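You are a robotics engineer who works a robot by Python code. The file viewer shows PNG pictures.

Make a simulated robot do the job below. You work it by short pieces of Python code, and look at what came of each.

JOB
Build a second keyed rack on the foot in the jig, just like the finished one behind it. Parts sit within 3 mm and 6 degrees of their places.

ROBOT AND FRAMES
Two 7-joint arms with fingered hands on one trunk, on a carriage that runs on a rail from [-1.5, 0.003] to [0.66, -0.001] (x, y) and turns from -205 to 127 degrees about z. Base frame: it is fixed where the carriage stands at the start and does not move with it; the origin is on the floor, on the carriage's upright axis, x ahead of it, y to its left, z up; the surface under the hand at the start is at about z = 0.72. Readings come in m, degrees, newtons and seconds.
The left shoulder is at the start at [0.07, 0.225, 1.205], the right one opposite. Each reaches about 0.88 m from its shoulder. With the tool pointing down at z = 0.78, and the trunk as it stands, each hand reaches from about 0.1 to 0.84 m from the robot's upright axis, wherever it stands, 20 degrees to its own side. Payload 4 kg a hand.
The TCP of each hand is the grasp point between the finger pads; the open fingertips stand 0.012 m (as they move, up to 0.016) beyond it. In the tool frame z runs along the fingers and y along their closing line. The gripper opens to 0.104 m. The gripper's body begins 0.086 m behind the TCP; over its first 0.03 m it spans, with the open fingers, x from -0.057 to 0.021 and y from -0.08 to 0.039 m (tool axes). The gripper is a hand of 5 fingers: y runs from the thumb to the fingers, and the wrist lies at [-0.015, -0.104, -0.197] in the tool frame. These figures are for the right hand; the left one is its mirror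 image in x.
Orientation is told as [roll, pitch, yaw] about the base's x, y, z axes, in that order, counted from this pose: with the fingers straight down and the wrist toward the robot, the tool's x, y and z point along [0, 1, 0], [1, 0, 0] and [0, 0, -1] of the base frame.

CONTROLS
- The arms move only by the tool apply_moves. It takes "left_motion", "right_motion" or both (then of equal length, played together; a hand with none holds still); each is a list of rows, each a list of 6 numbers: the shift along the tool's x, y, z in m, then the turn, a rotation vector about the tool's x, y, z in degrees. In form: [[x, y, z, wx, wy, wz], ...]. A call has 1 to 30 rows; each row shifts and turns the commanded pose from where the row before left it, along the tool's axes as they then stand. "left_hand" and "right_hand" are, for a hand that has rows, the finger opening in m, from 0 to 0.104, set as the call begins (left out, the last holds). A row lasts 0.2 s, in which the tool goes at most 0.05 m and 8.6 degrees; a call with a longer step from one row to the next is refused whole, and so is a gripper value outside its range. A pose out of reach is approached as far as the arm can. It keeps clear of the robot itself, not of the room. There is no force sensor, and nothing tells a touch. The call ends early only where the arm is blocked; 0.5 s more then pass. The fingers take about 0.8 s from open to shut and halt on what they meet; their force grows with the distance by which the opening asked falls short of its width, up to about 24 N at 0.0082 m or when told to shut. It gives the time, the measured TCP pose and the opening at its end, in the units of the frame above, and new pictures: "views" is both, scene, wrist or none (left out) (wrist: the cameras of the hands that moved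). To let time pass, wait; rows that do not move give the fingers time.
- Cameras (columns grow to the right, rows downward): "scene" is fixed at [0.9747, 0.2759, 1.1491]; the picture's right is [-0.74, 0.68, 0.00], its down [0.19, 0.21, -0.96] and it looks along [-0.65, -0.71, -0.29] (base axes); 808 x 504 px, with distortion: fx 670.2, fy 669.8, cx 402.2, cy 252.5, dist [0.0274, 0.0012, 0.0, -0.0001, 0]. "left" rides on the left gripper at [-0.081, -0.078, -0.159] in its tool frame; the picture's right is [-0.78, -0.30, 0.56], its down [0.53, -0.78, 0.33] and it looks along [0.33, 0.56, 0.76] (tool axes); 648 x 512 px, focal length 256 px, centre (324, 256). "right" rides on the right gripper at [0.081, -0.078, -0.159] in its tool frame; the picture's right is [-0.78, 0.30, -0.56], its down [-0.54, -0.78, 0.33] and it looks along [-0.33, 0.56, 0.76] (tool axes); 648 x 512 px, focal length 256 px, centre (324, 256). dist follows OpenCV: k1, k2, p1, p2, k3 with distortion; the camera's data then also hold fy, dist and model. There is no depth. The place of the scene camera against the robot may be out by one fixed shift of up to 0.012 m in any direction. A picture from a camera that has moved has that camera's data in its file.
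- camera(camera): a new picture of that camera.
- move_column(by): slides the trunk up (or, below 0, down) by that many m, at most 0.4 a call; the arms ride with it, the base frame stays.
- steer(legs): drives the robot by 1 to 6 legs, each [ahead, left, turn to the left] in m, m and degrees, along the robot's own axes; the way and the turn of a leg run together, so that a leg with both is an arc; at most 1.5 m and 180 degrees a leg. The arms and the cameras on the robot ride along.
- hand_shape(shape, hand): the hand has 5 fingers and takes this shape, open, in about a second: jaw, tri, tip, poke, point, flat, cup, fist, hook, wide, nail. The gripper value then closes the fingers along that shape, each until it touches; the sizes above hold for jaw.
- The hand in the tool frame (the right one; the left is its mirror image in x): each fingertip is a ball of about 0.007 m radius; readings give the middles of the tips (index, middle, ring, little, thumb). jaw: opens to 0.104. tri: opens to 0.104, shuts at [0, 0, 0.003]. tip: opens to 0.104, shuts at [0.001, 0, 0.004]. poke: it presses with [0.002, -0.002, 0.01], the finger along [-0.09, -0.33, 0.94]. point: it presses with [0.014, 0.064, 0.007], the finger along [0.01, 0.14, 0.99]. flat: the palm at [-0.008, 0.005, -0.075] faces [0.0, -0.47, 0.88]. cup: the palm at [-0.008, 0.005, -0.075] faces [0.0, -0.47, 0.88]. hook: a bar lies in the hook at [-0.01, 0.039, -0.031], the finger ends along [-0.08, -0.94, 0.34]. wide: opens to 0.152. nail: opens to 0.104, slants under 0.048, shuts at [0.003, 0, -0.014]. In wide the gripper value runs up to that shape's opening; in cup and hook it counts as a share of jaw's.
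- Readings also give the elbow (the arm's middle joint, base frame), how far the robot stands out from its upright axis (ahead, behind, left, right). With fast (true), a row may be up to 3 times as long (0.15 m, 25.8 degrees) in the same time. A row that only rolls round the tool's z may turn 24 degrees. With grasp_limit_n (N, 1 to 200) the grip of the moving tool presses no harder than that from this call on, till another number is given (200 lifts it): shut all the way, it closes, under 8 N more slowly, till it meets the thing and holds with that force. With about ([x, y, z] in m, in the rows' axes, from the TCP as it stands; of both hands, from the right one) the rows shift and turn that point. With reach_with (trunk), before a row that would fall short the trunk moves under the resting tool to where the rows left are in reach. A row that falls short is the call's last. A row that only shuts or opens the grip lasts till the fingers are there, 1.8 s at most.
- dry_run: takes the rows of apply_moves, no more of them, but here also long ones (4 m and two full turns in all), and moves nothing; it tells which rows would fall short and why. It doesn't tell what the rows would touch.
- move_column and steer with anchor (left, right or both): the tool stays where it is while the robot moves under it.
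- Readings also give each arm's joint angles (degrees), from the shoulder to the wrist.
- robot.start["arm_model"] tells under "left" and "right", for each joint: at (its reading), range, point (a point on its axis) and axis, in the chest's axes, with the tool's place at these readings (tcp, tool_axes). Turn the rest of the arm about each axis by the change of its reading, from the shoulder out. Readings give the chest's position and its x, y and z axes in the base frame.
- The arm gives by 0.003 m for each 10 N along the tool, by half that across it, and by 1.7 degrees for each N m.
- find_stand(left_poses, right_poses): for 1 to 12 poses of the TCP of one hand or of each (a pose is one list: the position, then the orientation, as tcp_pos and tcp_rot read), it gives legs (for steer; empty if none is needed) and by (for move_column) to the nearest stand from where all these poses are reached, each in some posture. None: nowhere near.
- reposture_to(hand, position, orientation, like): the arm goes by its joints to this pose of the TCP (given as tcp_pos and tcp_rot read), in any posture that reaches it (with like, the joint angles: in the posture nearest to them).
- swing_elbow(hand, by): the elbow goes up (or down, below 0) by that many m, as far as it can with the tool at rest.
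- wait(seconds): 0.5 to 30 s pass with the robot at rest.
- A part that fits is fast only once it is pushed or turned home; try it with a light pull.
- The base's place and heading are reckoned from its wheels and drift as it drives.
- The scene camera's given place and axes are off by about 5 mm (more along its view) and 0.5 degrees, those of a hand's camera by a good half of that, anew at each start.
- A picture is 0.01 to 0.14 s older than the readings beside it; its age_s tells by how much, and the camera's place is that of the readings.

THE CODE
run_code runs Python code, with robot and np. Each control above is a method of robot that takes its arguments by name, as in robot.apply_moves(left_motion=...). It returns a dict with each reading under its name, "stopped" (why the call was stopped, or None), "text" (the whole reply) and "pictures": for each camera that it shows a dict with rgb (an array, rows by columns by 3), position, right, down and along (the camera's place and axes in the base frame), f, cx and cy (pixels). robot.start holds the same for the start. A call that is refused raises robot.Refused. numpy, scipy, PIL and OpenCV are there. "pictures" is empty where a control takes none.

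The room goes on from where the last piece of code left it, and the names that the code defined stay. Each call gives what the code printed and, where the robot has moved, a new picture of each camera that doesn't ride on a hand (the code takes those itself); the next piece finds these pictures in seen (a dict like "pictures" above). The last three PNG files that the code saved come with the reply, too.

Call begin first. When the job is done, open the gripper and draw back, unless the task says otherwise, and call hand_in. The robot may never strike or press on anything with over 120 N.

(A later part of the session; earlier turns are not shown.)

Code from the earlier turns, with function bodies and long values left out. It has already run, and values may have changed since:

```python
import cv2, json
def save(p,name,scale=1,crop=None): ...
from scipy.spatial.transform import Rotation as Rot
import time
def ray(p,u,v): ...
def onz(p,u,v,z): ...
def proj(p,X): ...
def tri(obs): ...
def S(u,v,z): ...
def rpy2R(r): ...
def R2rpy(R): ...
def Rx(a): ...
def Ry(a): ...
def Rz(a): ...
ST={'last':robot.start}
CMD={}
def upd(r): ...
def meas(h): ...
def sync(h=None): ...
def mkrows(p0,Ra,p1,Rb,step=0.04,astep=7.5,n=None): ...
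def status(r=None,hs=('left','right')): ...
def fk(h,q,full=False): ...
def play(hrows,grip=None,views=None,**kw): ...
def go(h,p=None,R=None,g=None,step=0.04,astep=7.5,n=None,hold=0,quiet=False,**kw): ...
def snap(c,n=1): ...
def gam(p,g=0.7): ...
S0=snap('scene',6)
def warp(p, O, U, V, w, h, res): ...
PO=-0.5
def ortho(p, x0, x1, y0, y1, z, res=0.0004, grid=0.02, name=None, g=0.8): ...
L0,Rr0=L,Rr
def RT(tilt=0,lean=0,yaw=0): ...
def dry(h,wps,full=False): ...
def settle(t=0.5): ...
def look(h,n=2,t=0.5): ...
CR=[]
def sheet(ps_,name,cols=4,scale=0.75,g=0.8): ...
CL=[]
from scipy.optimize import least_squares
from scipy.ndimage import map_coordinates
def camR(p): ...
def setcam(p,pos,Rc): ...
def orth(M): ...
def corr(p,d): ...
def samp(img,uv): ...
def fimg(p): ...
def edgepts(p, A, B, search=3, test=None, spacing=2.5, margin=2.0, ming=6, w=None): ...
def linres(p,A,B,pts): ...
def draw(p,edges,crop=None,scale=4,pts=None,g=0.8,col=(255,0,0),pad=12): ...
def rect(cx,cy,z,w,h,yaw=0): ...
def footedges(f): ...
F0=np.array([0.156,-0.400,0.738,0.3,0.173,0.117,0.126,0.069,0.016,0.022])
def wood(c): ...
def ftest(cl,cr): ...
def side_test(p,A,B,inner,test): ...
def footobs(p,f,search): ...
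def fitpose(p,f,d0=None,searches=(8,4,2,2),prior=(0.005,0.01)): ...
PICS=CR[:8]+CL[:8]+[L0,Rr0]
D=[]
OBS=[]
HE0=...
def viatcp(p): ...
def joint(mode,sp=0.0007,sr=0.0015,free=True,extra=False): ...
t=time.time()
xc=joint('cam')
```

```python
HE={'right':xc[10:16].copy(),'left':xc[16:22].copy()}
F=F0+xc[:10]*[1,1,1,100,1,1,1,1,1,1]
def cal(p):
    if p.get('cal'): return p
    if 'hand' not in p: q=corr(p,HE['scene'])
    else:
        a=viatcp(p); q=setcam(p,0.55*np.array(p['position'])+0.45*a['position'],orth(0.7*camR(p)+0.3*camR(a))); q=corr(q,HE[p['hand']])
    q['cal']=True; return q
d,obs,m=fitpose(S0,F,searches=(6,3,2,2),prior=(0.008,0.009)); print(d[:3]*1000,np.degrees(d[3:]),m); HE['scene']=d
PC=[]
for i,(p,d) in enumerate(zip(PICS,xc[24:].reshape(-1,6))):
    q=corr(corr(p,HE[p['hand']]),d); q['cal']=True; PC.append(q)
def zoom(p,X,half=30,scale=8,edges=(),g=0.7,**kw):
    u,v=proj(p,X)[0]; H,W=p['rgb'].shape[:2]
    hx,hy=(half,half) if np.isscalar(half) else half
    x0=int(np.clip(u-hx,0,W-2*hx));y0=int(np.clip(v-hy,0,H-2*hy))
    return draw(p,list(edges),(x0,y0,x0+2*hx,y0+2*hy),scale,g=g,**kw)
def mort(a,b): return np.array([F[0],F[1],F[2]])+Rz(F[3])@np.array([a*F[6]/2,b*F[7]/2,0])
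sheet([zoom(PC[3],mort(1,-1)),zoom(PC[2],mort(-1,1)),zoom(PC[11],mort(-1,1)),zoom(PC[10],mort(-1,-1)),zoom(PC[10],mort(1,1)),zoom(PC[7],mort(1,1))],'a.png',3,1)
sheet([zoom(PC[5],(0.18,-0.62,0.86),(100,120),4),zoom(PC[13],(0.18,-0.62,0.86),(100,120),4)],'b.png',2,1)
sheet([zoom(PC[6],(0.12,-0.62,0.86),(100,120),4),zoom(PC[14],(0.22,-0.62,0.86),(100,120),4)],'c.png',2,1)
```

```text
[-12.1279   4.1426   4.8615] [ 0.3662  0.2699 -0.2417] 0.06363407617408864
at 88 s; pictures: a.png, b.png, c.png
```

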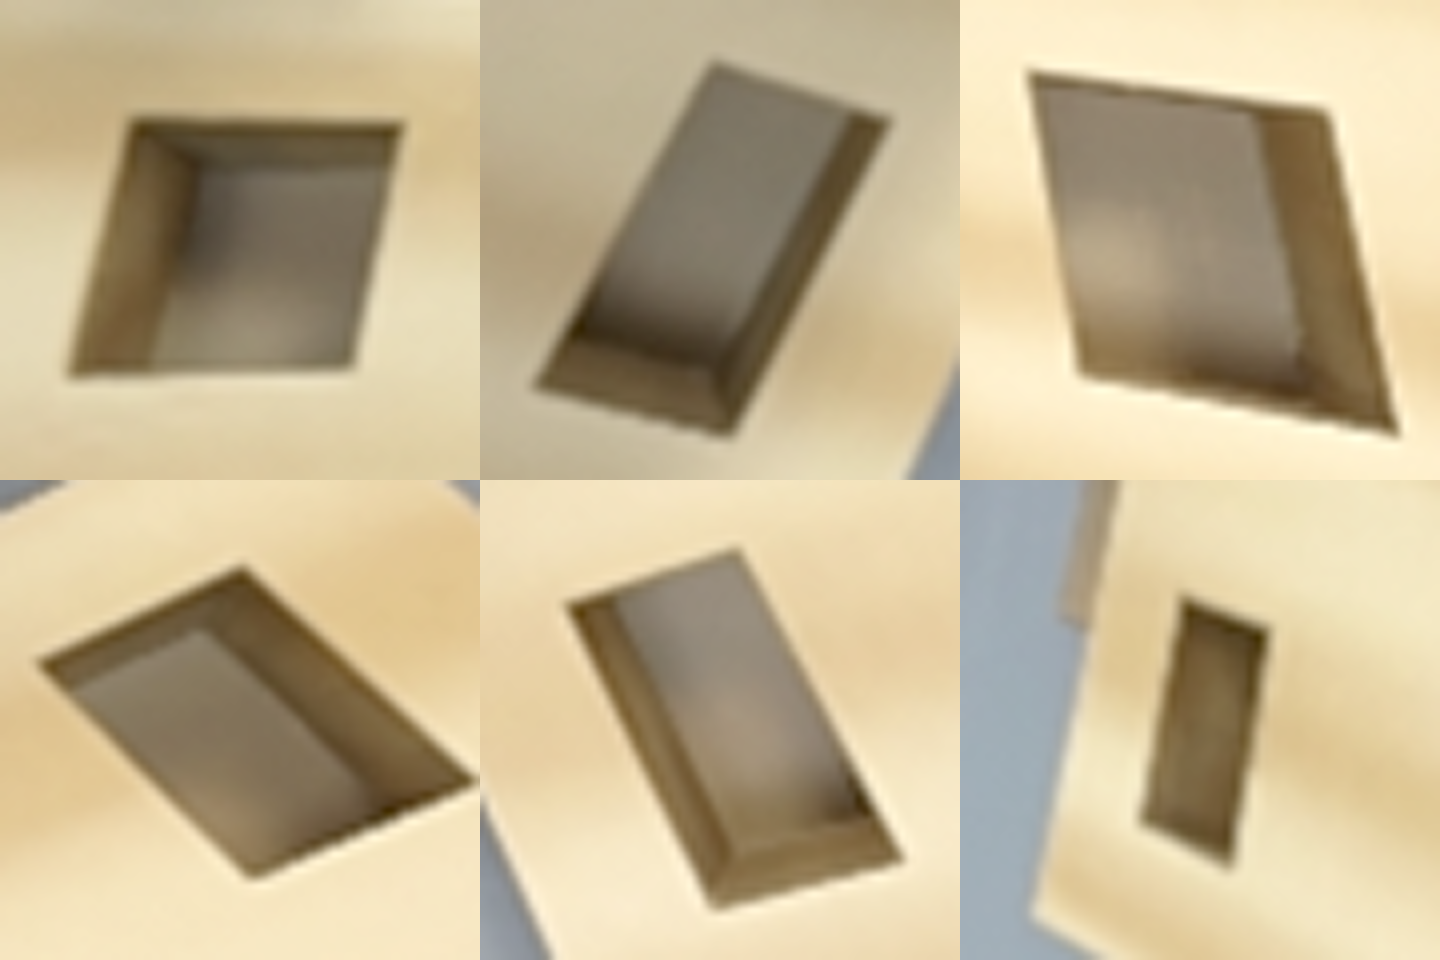

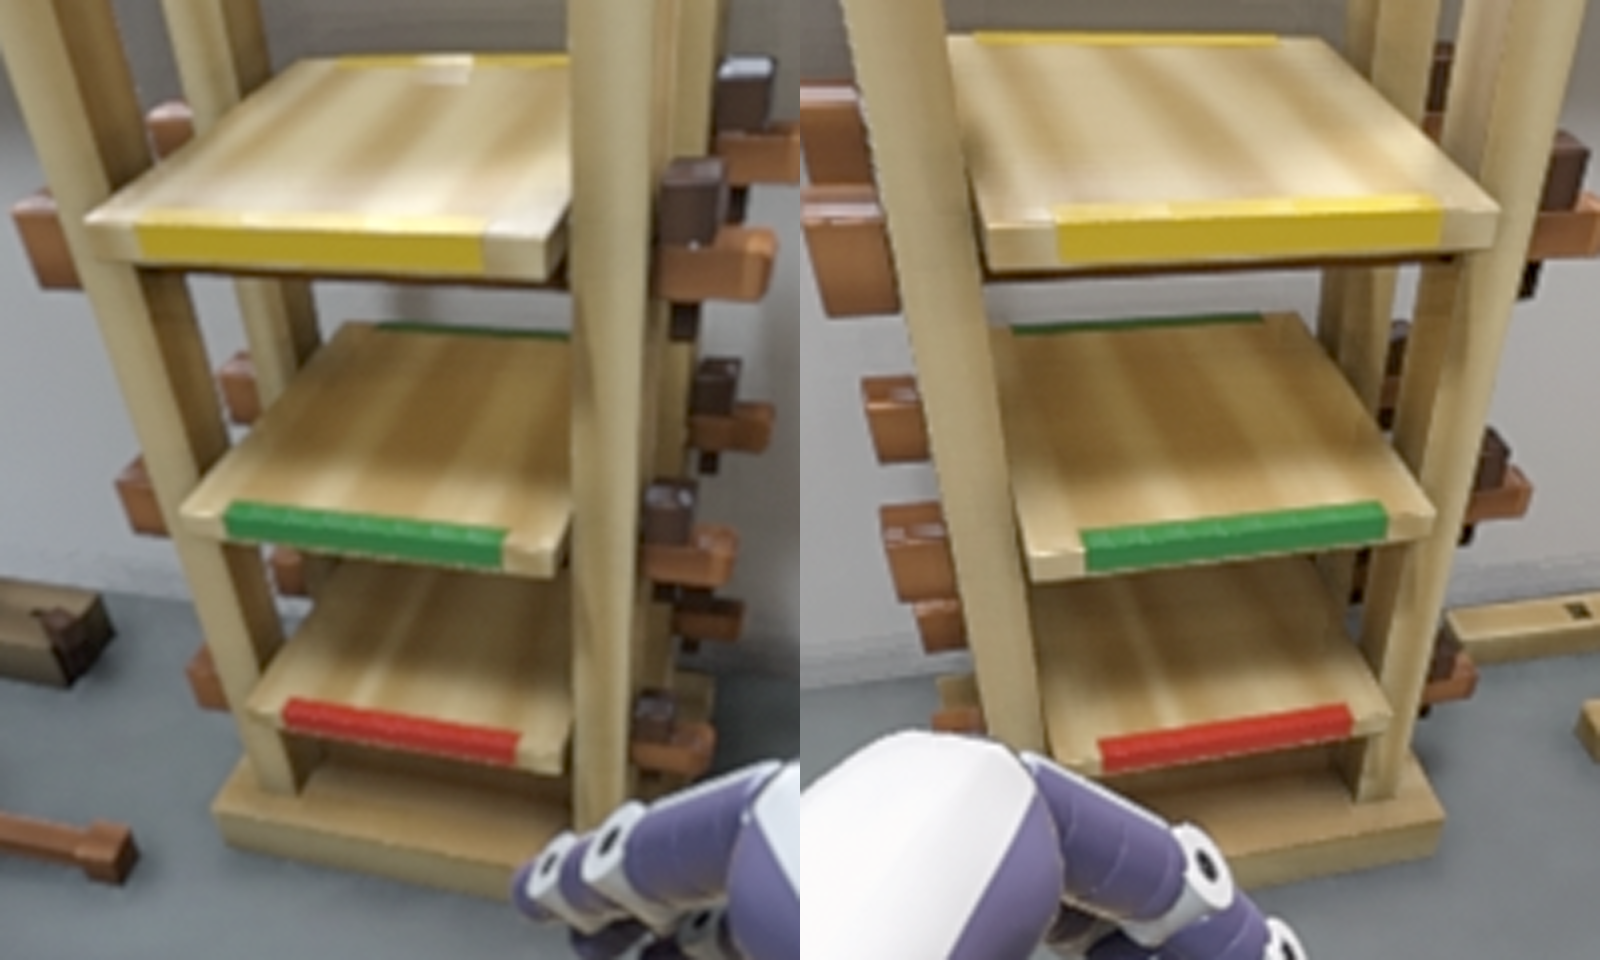

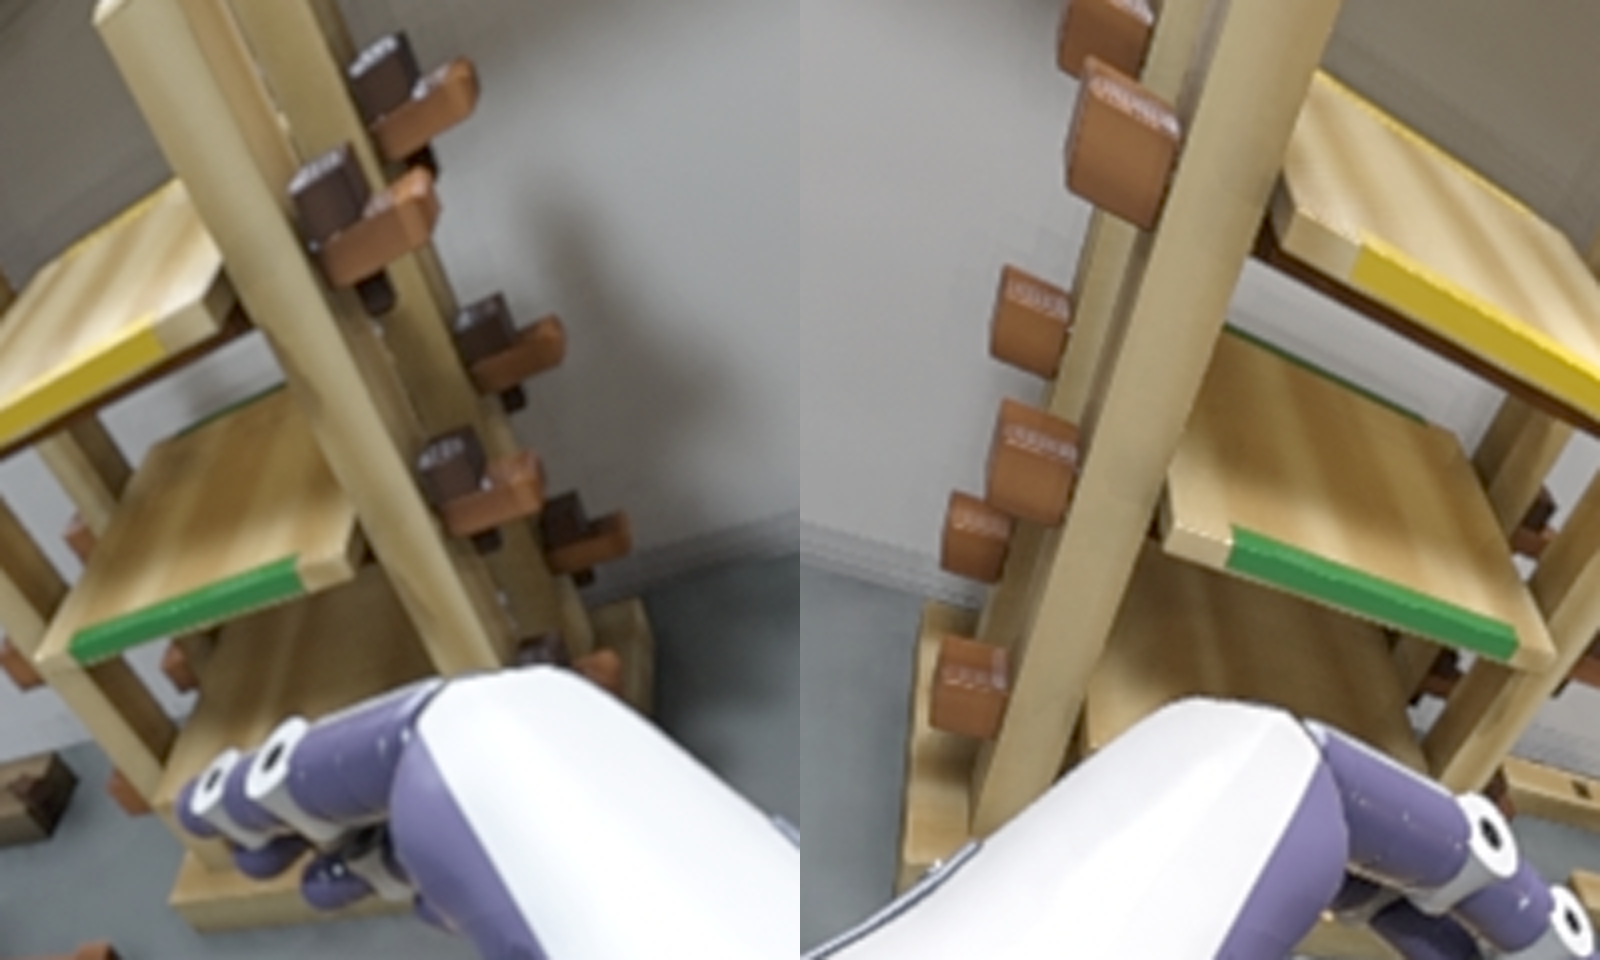

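```python
def boxedges(c,R,hs,cam,crease=False):
    # visible edges: (A,B,inner point or None)
    c=np.array(c,float);hs=np.array(hs,float); l=R.T@(cam-c); out=[]
    vis=lambda ax,s: s*l[ax]>hs[ax]
    for ax in range(3):
        a1,a2=[(1,2),(2,0),(0,1)][ax]
        for s1 in(1,-1):
            for s2 in(1,-1):
                v1,v2=vis(a1,s1),vis(a2,s2)
                if not(v1 or v2) or (v1 and v2 and not crease): continue
                out.append((ax,a1,s1,a2,s2,v1 and v2))
    return out
def bedge(box,e):
    c,R,hs=box; ax,a1,s1,a2,s2,cr=e
    m=np.zeros(3);m[a1]=s1*hs[a1];m[a2]=s2*hs[a2];d=np.zeros(3);d[ax]=hs[ax]
    return c+R@(m-d),c+R@(m+d)
def wire(boxes,p,crease=True):
    return [bedge(b,e) for b in boxes for e in boxedges(*b,p['position'],crease)]
def hits(box,o,X,shrink=0.0003):
    c,R,hs=box; hs=np.array(hs)-shrink; o=R.T@(o-c); d=(X-c)@R-o
    with np.errstate(all='ignore'):
        t1=(-hs-o)/d;t2=(hs-o)/d
    tn=np.minimum(t1,t2).max(1);tf=np.maximum(t1,t2).min(1)
    return (tn<tf)&(tn<1)&(tf>0)
def inbox_ray(box,o,X):
    return hits(box,o,o+(X-o)*3,0.0)
def to3d(p,A,B,pts):
    out=[]
    for u,v in pts:
        o,d=ray(p,u,v); e=B-A; M=np.array([[d@d,-d@e],[d@e,-e@e]]); s=np.linalg.solve(M,[(A-o)@d,(A-o)@e]); out.append(A+e*s[1])
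    return np.array(out).reshape(-1,3)
def fitmodel(fn,x0,sig,pics,test,searches=(5,3,2,1.5),occ=(),w=None,ming=6,verbose=True,sel=None,htest=None,mask=None):
    # fn(x)->(boxes, extra) ; extra: list of (A,B,inner,normal) edges lying on a face (holes)
    x=np.array(x0,float); sig=np.array(sig,float); free=sig>0
    for s in searches:
        boxes,extra=fn(x); obs=[]
        for ip,p in enumerate(pics):
            for ib,b in enumerate(boxes):
                for e in boxedges(*b,p['position']):
                    if sel and not sel(ib,e): continue
                    A,B=bedge(b,e); pts=edgepts(p,A,B,s,side_test(p,A,B,b[0],test),w=w,ming=ming)
                    if len(pts):
                        X=to3d(p,A,B,pts); ok=np.ones(len(X),bool)
                        for jb,ob in enumerate(boxes):
                            if jb!=ib: ok&=~inbox_ray(ob,p['position'],X)
                        for ob in occ: ok&=~hits(ob,p['position'],X)
                        if mask: ok&=mask(ip,X,pts)
                        if ok.any(): obs.append((ip,ib,e,pts[ok]))
            for ie,(A,B,inner,nn) in enumerate(extra):
                if (p['position']-A)@nn/np.linalg.norm(p['position']-A)<0.3: continue
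                pts=edgepts(p,A,B,min(s,2.5),side_test(p,A,B,inner,htest or (lambda l,r:l.sum()>r.sum()+50 and r[2]<r[0]+10)),margin=1.5,spacing=1.5)
                if len(pts):
                    X=to3d(p,A,B,pts); ok=np.ones(len(X),bool)
                    for ob in occ: ok&=~hits(ob,p['position'],X)
                    if mask: ok&=mask(ip,X,pts)
                    if ok.any(): obs.append((ip,-1,ie,pts[ok]))
        def full(y):
            z=x.copy(); z[free]=np.array(x0)[free]+y*sig[free]; return z
        def res(y):
            bx,ex=fn(full(y))
            r=np.concatenate([linres(pics[ip],*(bedge(bx[ib],e) if ib>=0 else ex[e][:2]),pts) for ip,ib,e,pts in obs]+[np.zeros(0)])
            c=0.4 if s<=3 else 1.0
            r=np.sign(r)*np.sqrt(2*c*c*np.log1p(r*r/(2*c*c)))/0.6
            return np.concatenate([r,y])
        o=least_squares(res,(x-np.array(x0))[free]/sig[free],max_nfev=30); x=full(o.x)
    sd=np.zeros(len(x)); sd[free]=np.sqrt(np.diag(np.linalg.inv(o.jac.T@o.jac)))*sig[free]
    pts=[np.vstack([ob[3] for ob in obs if ob[0]==i]+[np.zeros((0,2))]) for i in range(len(pics))]
    if verbose: print('fit',x,'\n  sd',sd,'n',[len(q) for q in pts],'med',round(float(np.median(np.abs(o.fun[:-free.sum()]))*0.6),2) if len(o.fun)>free.sum() else None)
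    return x,pts
def showfit(fn,x,pics,pts,name,scale=4,cols=2,pad=12):
    bx,ex=fn(x)
    sheet([draw(p,wire(bx,p)+[e[:2] for e in ex],scale=scale,pts=q,pad=pad,g=0.7) for p,q in zip(pics,pts)],name,cols,1)
def holeedges(c,R,u,v,n,hu,hv):
    # rectangle round c on a face with normal n (vectors in world); inner = toward the wood
    cs=[c+a*hu*u+b*hv*v for a,b in[(1,1),(-1,1),(-1,-1),(1,-1)]]
    return [(cs[i],cs[(i+1)%4],c+((cs[i]+cs[(i+1)%4])/2-c)*1.5,n) for i in range(4)]
def postmodel(c,R,L=0.26,W=0.02,T=0.014,pitch=0.068,hu=0.011,hv=0.011):
    # R: x along the post, y its width, z through the holes
    ex=[]
    for s in(1,-1):
        for k in(-1,0,1): ex+=holeedges(c+R@np.array([k*pitch,0,s*T/2]),R,R[:,0],R[:,1],s*R[:,2],hu/2,hv/2)
    return [(c,R,np.array([L,W,T])/2)],ex
def lying(x): return postmodel(np.array([x[0],x[1],x[2]-x[6]/2]),Rz(x[3]),*x[4:])
wtest=lambda i,o: i[0]>i[2]+20 and (i[0]-i[2])>(o[0]-o[2])+15 and o[0]<o[2]+18
PP=[]
for p,R in [((-0.2,-0.58,0.84),RT()),((-0.24,-0.56,0.82),RT(25)),((-0.14,-0.56,0.82),RT(0))]:
    r=go('right',p,R,g=0.04); PP.append(cal(look('right')))
sheet(PP,'a.png',3,1)
POST=[]
for x0 in [(-0.114,-0.517,0.736,1.6),(-0.131,-0.569,0.736,0),(-0.127,-0.625,0.736,1.6),(-0.094,-0.696,0.736,1.2)]:
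    x,pts=fitmodel(lying,list(x0)+[0.26,0.02,0.014,0.068,0.011,0.011],[.005,.005,.003,2,.004,.002,.002,.002,.002,.002],PP+[cal(CR[8])],wtest,searches=(6,3,2,1.5)); POST.append(x)
showfit(lying,x,PP,pts,'b.png',3,3)
```

```text
right at [-0.2025 -0.581   0.8406] [0.2, 0.1, -90.0] err mm [-2.5 -1.   0.6] deg [ 0.1 -0.2 -0. ] w 0.0372
right at [-0.2407 -0.5591  0.8195] [25.1, 0.2, -89.9] err mm [-0.7  0.9 -0.5] deg [ 0.2 -0.1  0.1] w 0.0403
right at [-0.1387 -0.5604  0.8197] [0.2, 0.2, -90.1] err mm [ 1.3 -0.4 -0.3] deg [ 0.2 -0.2 -0.1] w 0.0403
fit [-0.1088 -0.5179  0.735  -1.763   0.2598  0.0222  0.0165  0.0683  0.0104  0.0124] 
  sd [0.     0.     0.0001 0.0164 0.0002 0.0001 0.0005 0.0001 0.0001 0.0001] n [362, 323, 274, 150] med 0.14
fit [-0.1261 -0.5697  0.735  -0.2847  0.26    0.0223  0.0157  0.0683  0.0104  0.0124] 
  sd [0.0001 0.0001 0.0002 0.0228 0.0002 0.0001 0.0004 0.0001 0.0001 0.0001] n [334, 228, 182, 163] med 0.16
fit [-0.1218 -0.6261  0.7349 -1.8401  0.2596  0.0224  0.0157  0.0684  0.0104  0.0122] 
  sd [0.0001 0.0001 0.0002 0.0305 0.0003 0.0002 0.0003 0.0001 0.0001 0.0002] n [279, 202, 210, 149] med 0.15
fit [-0.0882 -0.6976  0.7346 -1.6602  0.2603  0.0227  0.016   0.0684  0.0104  0.0121] 
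  sd [0.0001 0.0002 0.0003 0.0478 0.0004 0.0002 0.0003 0.0001 0.0002 0.0002] n [192, 151, 149, 98] med 0.15
at 96 s; pictures: scene, a.png
```

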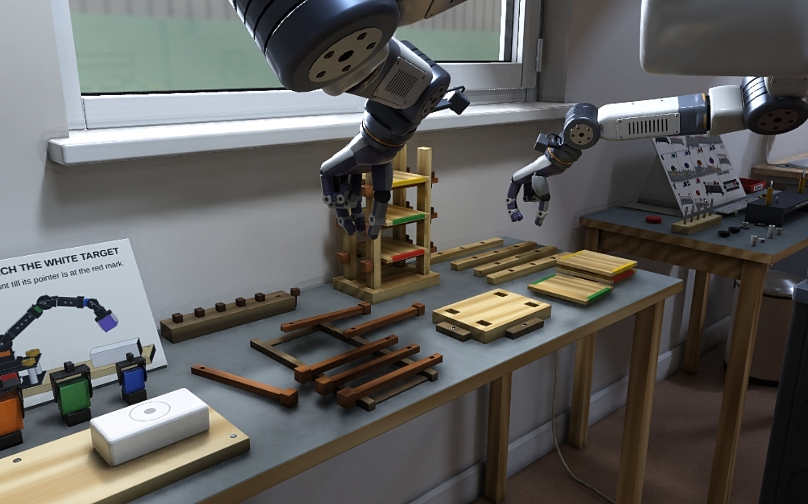

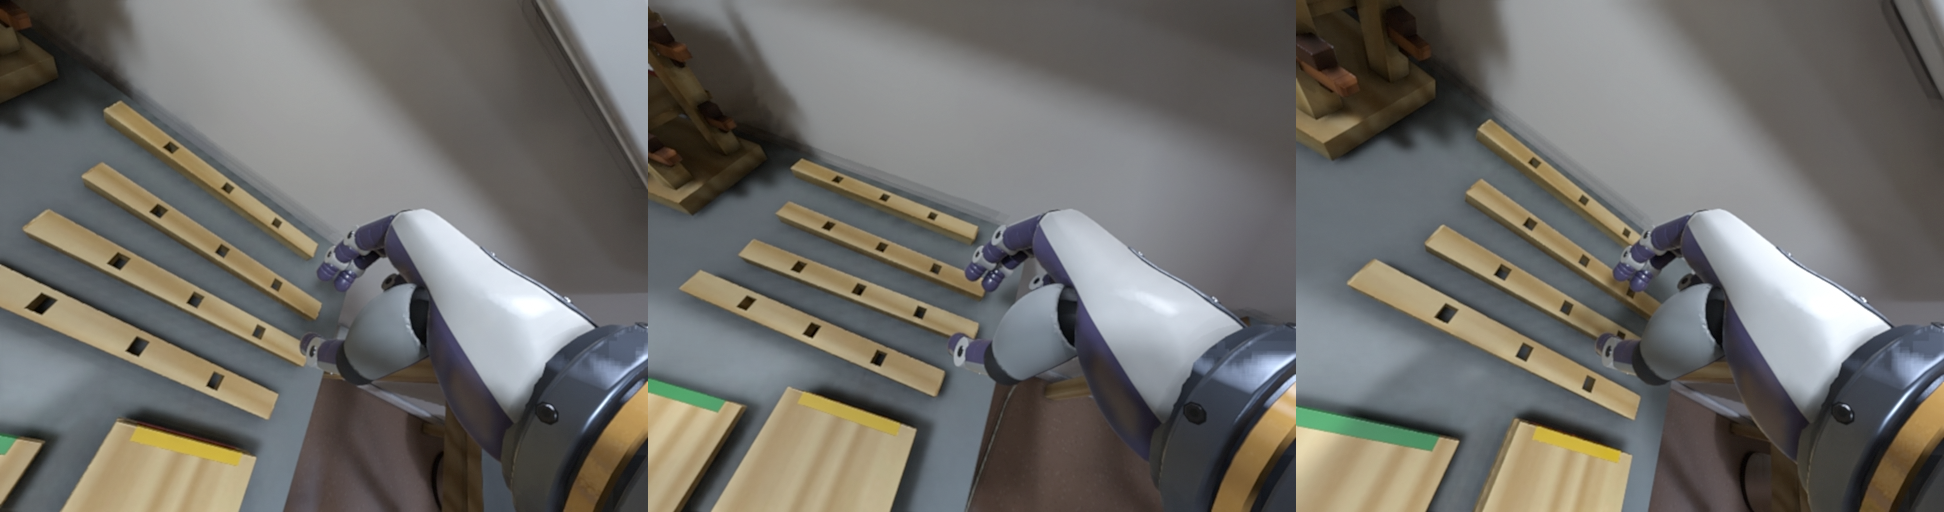

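```python
def pend(i,s): 
    x=POST[i]; return np.array([x[0],x[1],x[2]-0.008])+Rz(x[3])@np.array([s*0.13,0,0])
sheet([zoom(PP[0],pend(0,-1),24,10),zoom(PP[1],pend(0,-1),24,10),zoom(PP[2],pend(0,1),24,10),zoom(PC[6],pend(1,1),24,10),zoom(PC[7],pend(1,1),24,10),zoom(PC[10],pend(0,1),24,10)],'a.png',3,1)
showfit(lying,POST[3],PP,pts,'b.png',2,3)
import os; print(os.listdir('.'))
```

```text
['now.json', '.link', 'r.png', '.new', 'a.png', '.mark', 'c.png', 's.png', '.shown', 'l.png', 'printed.txt', 'pics', 'b.png']
at 96 s; pictures: a.png, b.png
```

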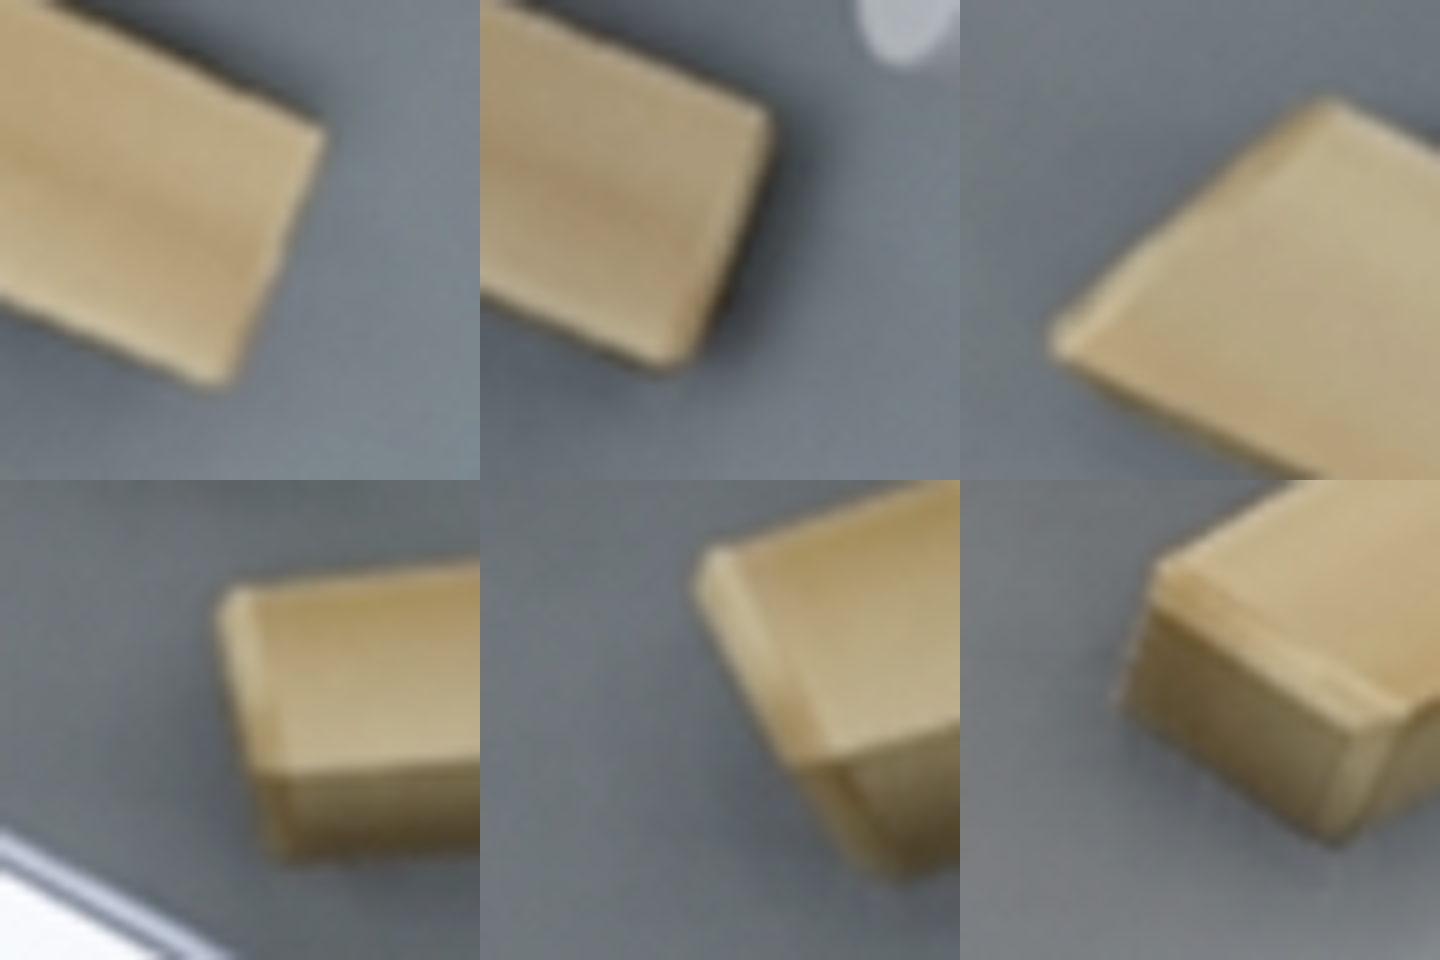

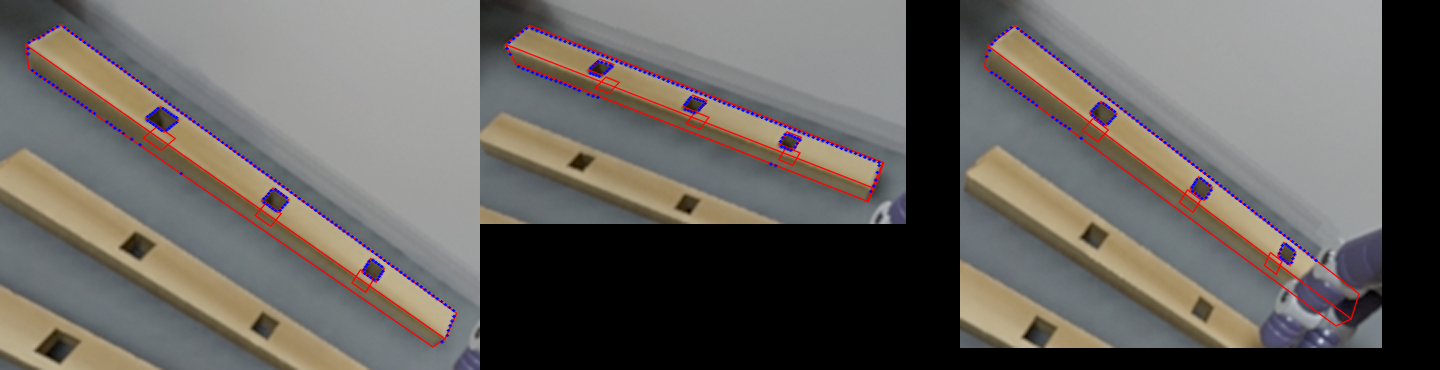

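```python
x=POST[0]; Rg=RT(0,0,x[3])
go('right',(x[0],x[1],0.79),Rg,g=0.036)
go('right',(x[0],x[1],0.75),step=0.015)
go('right',(x[0],x[1],0.7335),step=0.006)
p=cal(look('right')); print(ST['last']['right_fingertips']); status(hs=['right'])
s=cal(snap('scene',2))
sheet([zoom(p,(x[0],x[1],0.73),(110,90),4,wire(lying(x)[0],p)),zoom(s,(x[0],x[1],0.75),(73,60),6)],'a.png',2,1)
```

```text
right at [-0.1092 -0.5189  0.7904] [-0.1, -0.1, -91.7] err mm [-0.4 -1.   0.4] deg [-0.1  0.1  0.1] w 0.0364
right at [-0.1099 -0.5175  0.7512] [-0.1, 0.0, -91.7] err mm [-1.1  0.4  1.2] deg [0.  0.1 0.1] w 0.0358
right at [-0.1074 -0.5182  0.7455] [-0.1, 0.2, -91.5] err mm [ 1.4 -0.3 12. ] deg [0.2 0.1 0.3] w 0.0381
[[0.0094, 0.0251, 0.0041], [-0.0082, 0.0249, 0.0041], [-0.0247, -0.0071, -0.0555], [-0.0365, -0.0082, -0.0621], [-0.0009, -0.0261, 0.0026]]
right [-0.1074, -0.5177, 0.7457] [-0.2, 0.3, -91.5] w 0.0374 J [13.8, 37.6, -41.7, 86.6, 12.7, -45.6, 44.9] el [-0.261, -0.145, 1.0433]
t 99.4 base [0.166, -0.0007, -90.4] chest [0.1635, 0.0027, 1.3057] stopped None
at 99 s; pictures: scene, a.png
```

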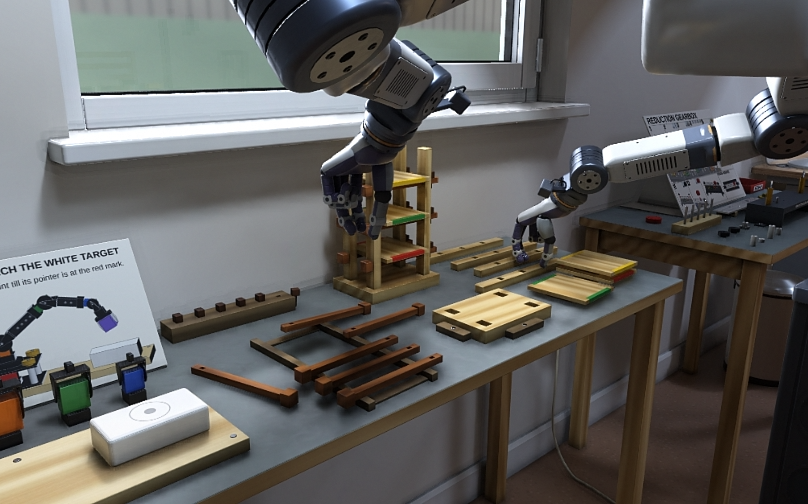

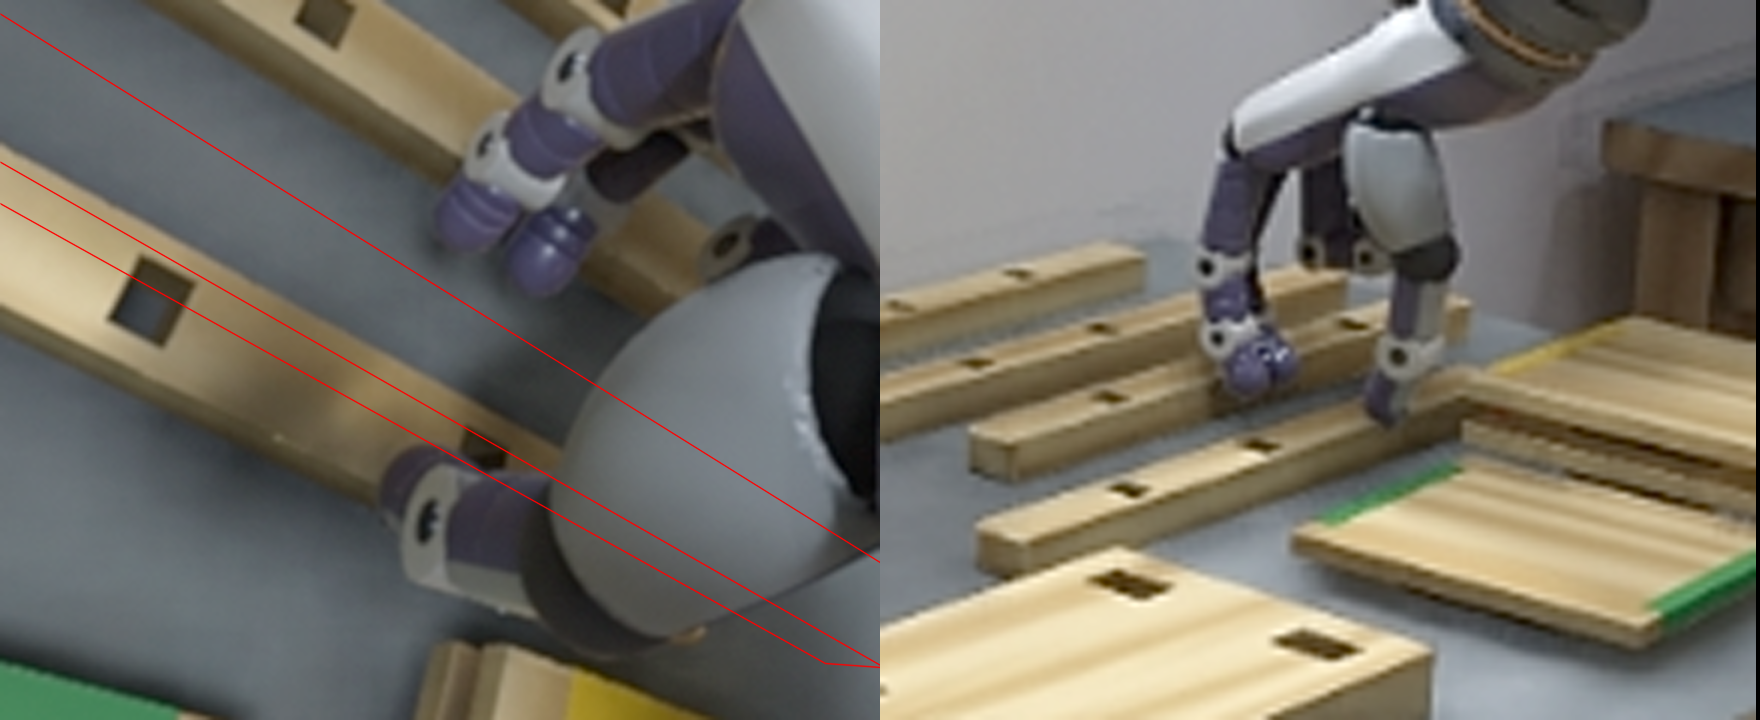

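```python
go('right',(x[0],x[1],0.76),step=0.01)
go('right',(x[0]-0.03,x[1]-0.03,0.82))
p=cal(look('right')); s=cal(snap('scene',3))
sheet([ortho(p,-0.28,0.08,-0.74,-0.42,0.735,res=0.0005),ortho(PP[2],-0.28,0.08,-0.74,-0.42,0.735,res=0.0005),ortho(s,-0.28,0.08,-0.74,-0.42,0.735,res=0.0005),ortho(cal(S0),-0.28,0.08,-0.74,-0.42,0.735,res=0.0005)],'a.png',2,1)
```

```text
right at [-0.1089 -0.5164  0.7614] [-0.1, 0.0, -91.7] err mm [-0.1  1.5  1.4] deg [0.  0.1 0.1] w 0.0352
right at [-0.138  -0.5484  0.8213] [-0.2, 0.0, -91.7] err mm [ 0.8 -0.5  1.3] deg [0.  0.2 0.1] w 0.0353
at 102 s; pictures: scene, a.png
```

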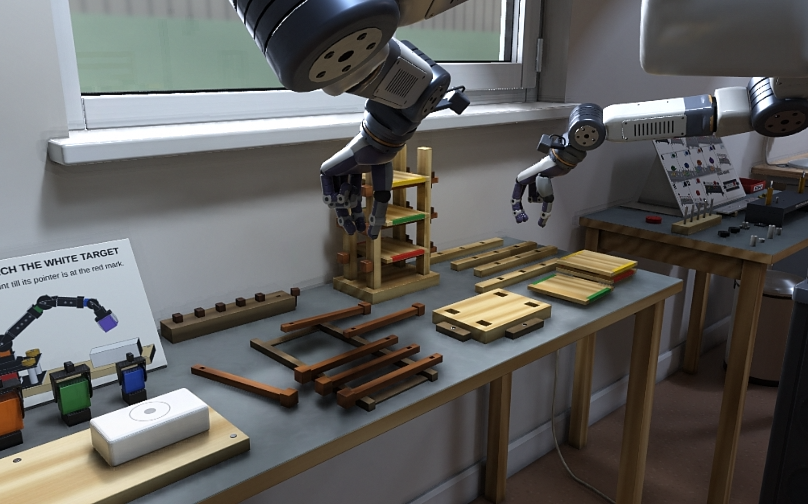

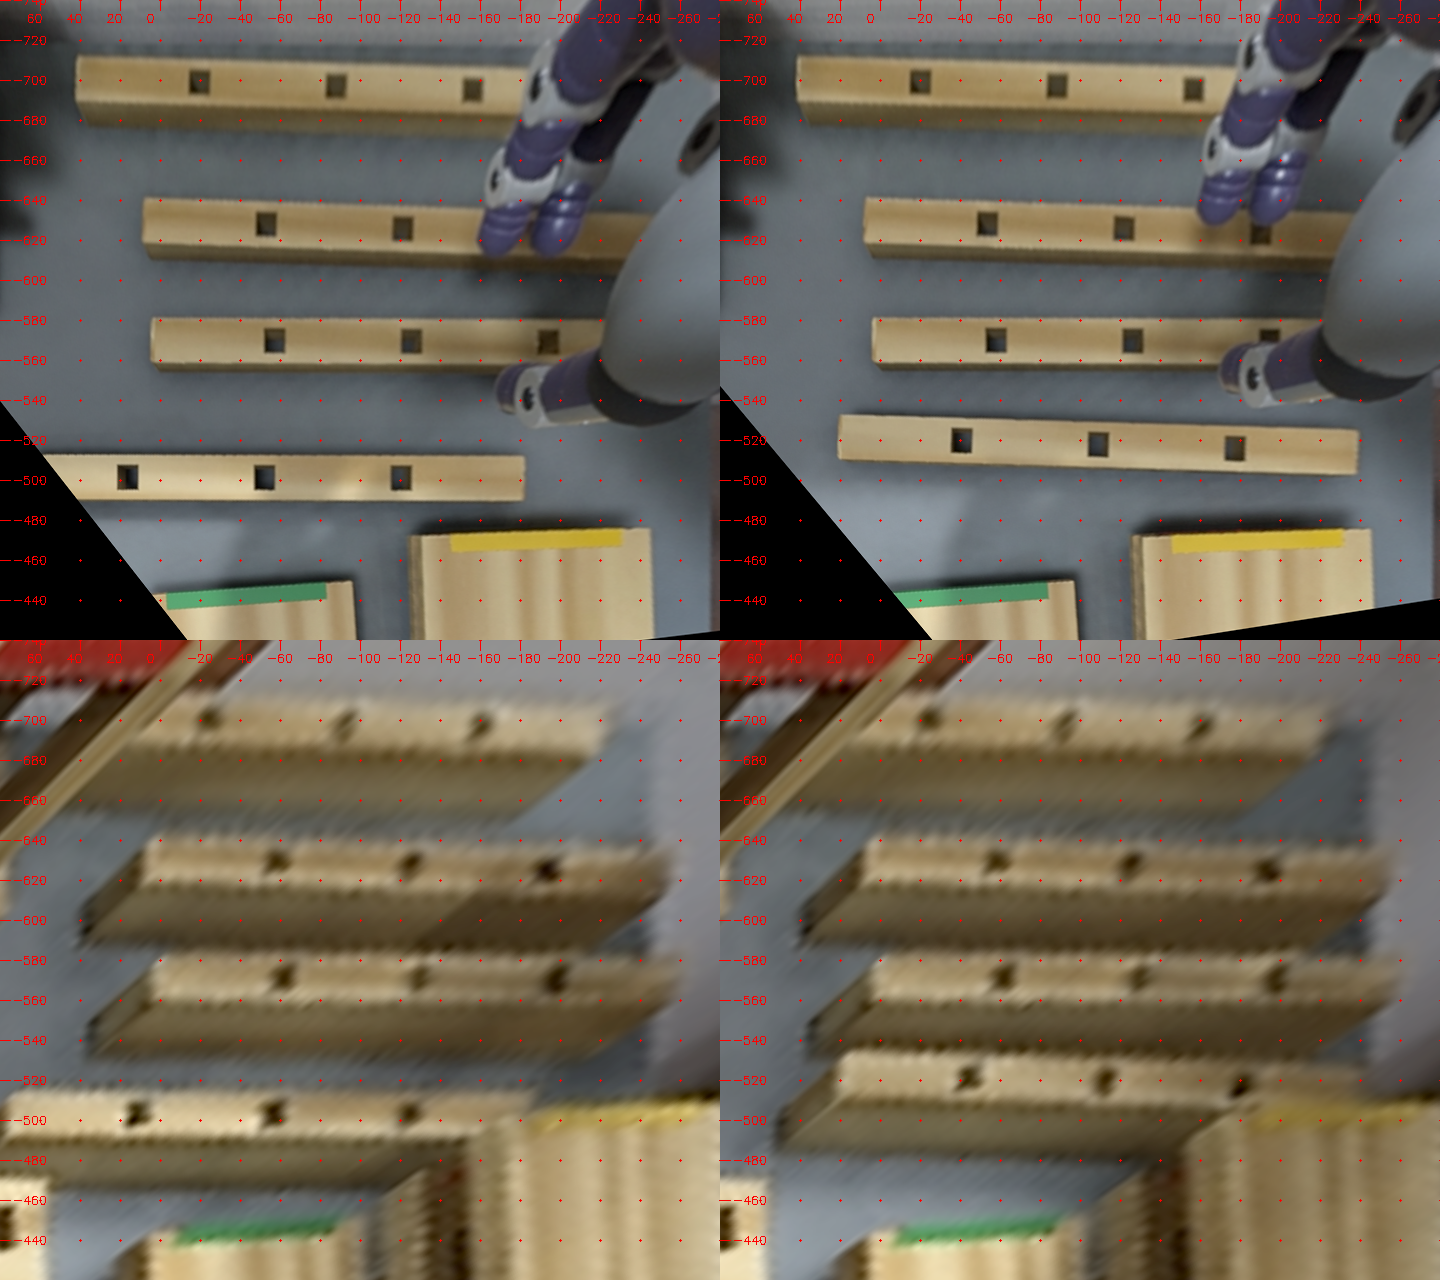

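```python
PD=[0.26,0.0223,0.016,0.0683,0.0104,0.0123]
def fitlying(x0,pics,s=(6,3,2,1.5)):
    return fitmodel(lying,list(x0[:4])+PD,[.005,.005,.001,2,0,0,0,0,0,0],pics,wtest,searches=s)
def creep(h,p,R=None,step=0.003,tol=0.0035,per=1,verbose=True):
    # straight move in short calls; stops when the tool lags behind along the way
    p0,Ra=CMD[h]; p=np.array(p,float); n=max(1,int(np.ceil(np.linalg.norm(p-p0)/step))); u=(p-p0)/max(1e-9,np.linalg.norm(p-p0)); log=[]
    R=Ra if R is None else R; rv=Rot.from_matrix(R@Ra.T).as_rotvec(); ok=True
    for i in range(1,n+1):
        q=p0+(p-p0)*i/n; r=go(h,q,Rot.from_rotvec(rv*i/n).as_matrix()@Ra,n=per,quiet=True)
        e=meas(h)[0]-q; log.append(-e@u)
        if r['stopped'] or -e@u>tol: ok=False; break
    if verbose: print('creep','ok' if ok else 'HALT','cmd',CMD[h][0],'meas',meas(h)[0],ST['last'][h+'_tcp_rot'],'lag mm',np.round(np.array(log)*1000,1))
    return ok
x,pts=fitlying((-0.052,-0.5015,0.7352,-0.2),[p])
go('right',(x[0],x[1],0.80),RT(0,0,x[3]))
go('right',(x[0],x[1],0.755),step=0.015)
p=cal(look('right')); x,pts=fitlying(x,[p])
sheet([zoom(p,(x[0],x[1],0.73),(200,150),3,wire(lying(x)[0],p),pts=pts[0])],'a.png',1,1)
```

```text
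fit [-0.052  -0.5016  0.7348 -0.0968  0.26    0.0223  0.016   0.0683  0.0104  0.0123] 
  sd [0.0001 0.     0.0002 0.0305 0.     0.     0.     0.     0.     0.    ] n [363] med 0.23
right at [-0.0534 -0.5028  0.8015] [-0.1, -0.1, -90.4] err mm [-1.4 -1.2  1.5] deg [-0.1  0.1 -0.3] w 0.0353
right at [-0.0514 -0.5022  0.7555] [0.0, 0.0, -89.8] err mm [ 0.6 -0.6  0.5] deg [0.  0.  0.3] w 0.0353
fit [-0.0524 -0.5014  0.7353 -0.1663  0.26    0.0223  0.016   0.0683  0.0104  0.0123] 
  sd [0.0001 0.0001 0.0002 0.0521 0.     0.     0.     0.     0.     0.    ] n [181] med 0.05
at 105 s; pictures: scene, a.png
```

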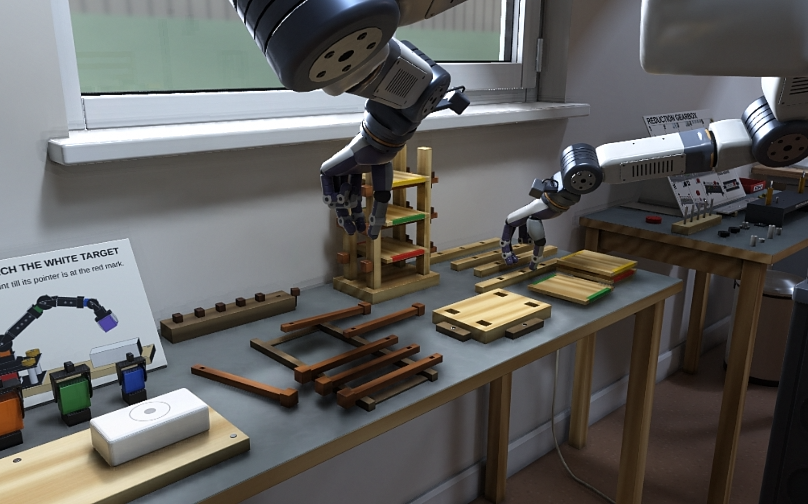

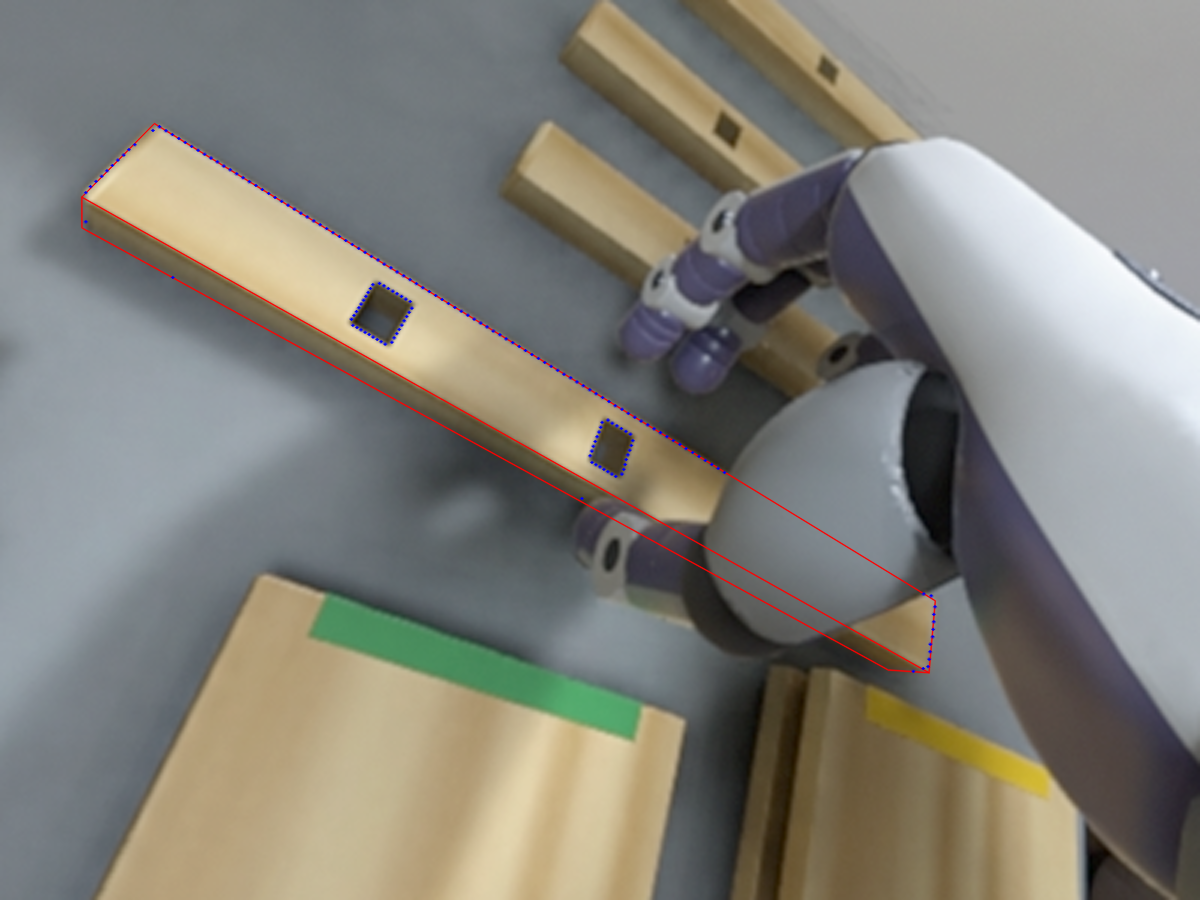

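```python
ok=creep('right',(x[0],x[1],0.732),step=0.004)
if ok:
    r=go('right',g=0.005,hold=4,grasp_limit_n=200); print(r['right_fingertips'])
    p=cal(look('right')); x2,pts=fitlying(x,[p])
    r=go('right',(x[0],x[1],0.77),step=0.008); print(r['right_fingertips'])
    p2=cal(look('right'))
    sheet([zoom(p,(x[0],x[1],0.73),(150,120),3,wire(lying(x2)[0],p),pts=pts[0]),zoom(p2,(x[0],x[1],0.77),(150,120),3)],'a.png',2,1)
```

```text
creep ok cmd [-0.0524 -0.5014  0.732 ] meas [-0.0516 -0.5007  0.7323] [-0.2, 0.0, -89.9] lag mm [-0.5 -1.  -1.2  0.  -0.1  0.3]
right at [-0.0516 -0.5005  0.732 ] [-0.1, -0.1, -89.9] err mm [0.8 0.9 0. ] deg [-0.1  0.1  0.2] w 0.0167
[[0.0081, 0.0143, 0.0038], [-0.0095, 0.0161, 0.0033], [-0.0256, -0.0062, -0.0648], [-0.0371, -0.0064, -0.0697], [0.0001, -0.0147, 0.003]]
fit [-0.0535 -0.5015  0.7363  0.1196  0.26    0.0223  0.016   0.0683  0.0104  0.0123] 
  sd [0.0001 0.0001 0.0002 0.0476 0.     0.     0.     0.     0.     0.    ] n [178] med 0.07
right at [-0.0542 -0.5026  0.7713] [-0.2, -0.1, -89.9] err mm [-1.8 -1.2  1.3] deg [-0.1  0.2  0.2] w 0.016
[[0.0081, 0.0143, 0.0038], [-0.0095, 0.0161, 0.0033], [-0.0249, -0.0035, -0.0665], [-0.0366, -0.0064, -0.0708], [-0.0003, -0.0161, 0.0016]]
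at 112 s; pictures: scene, a.png
```

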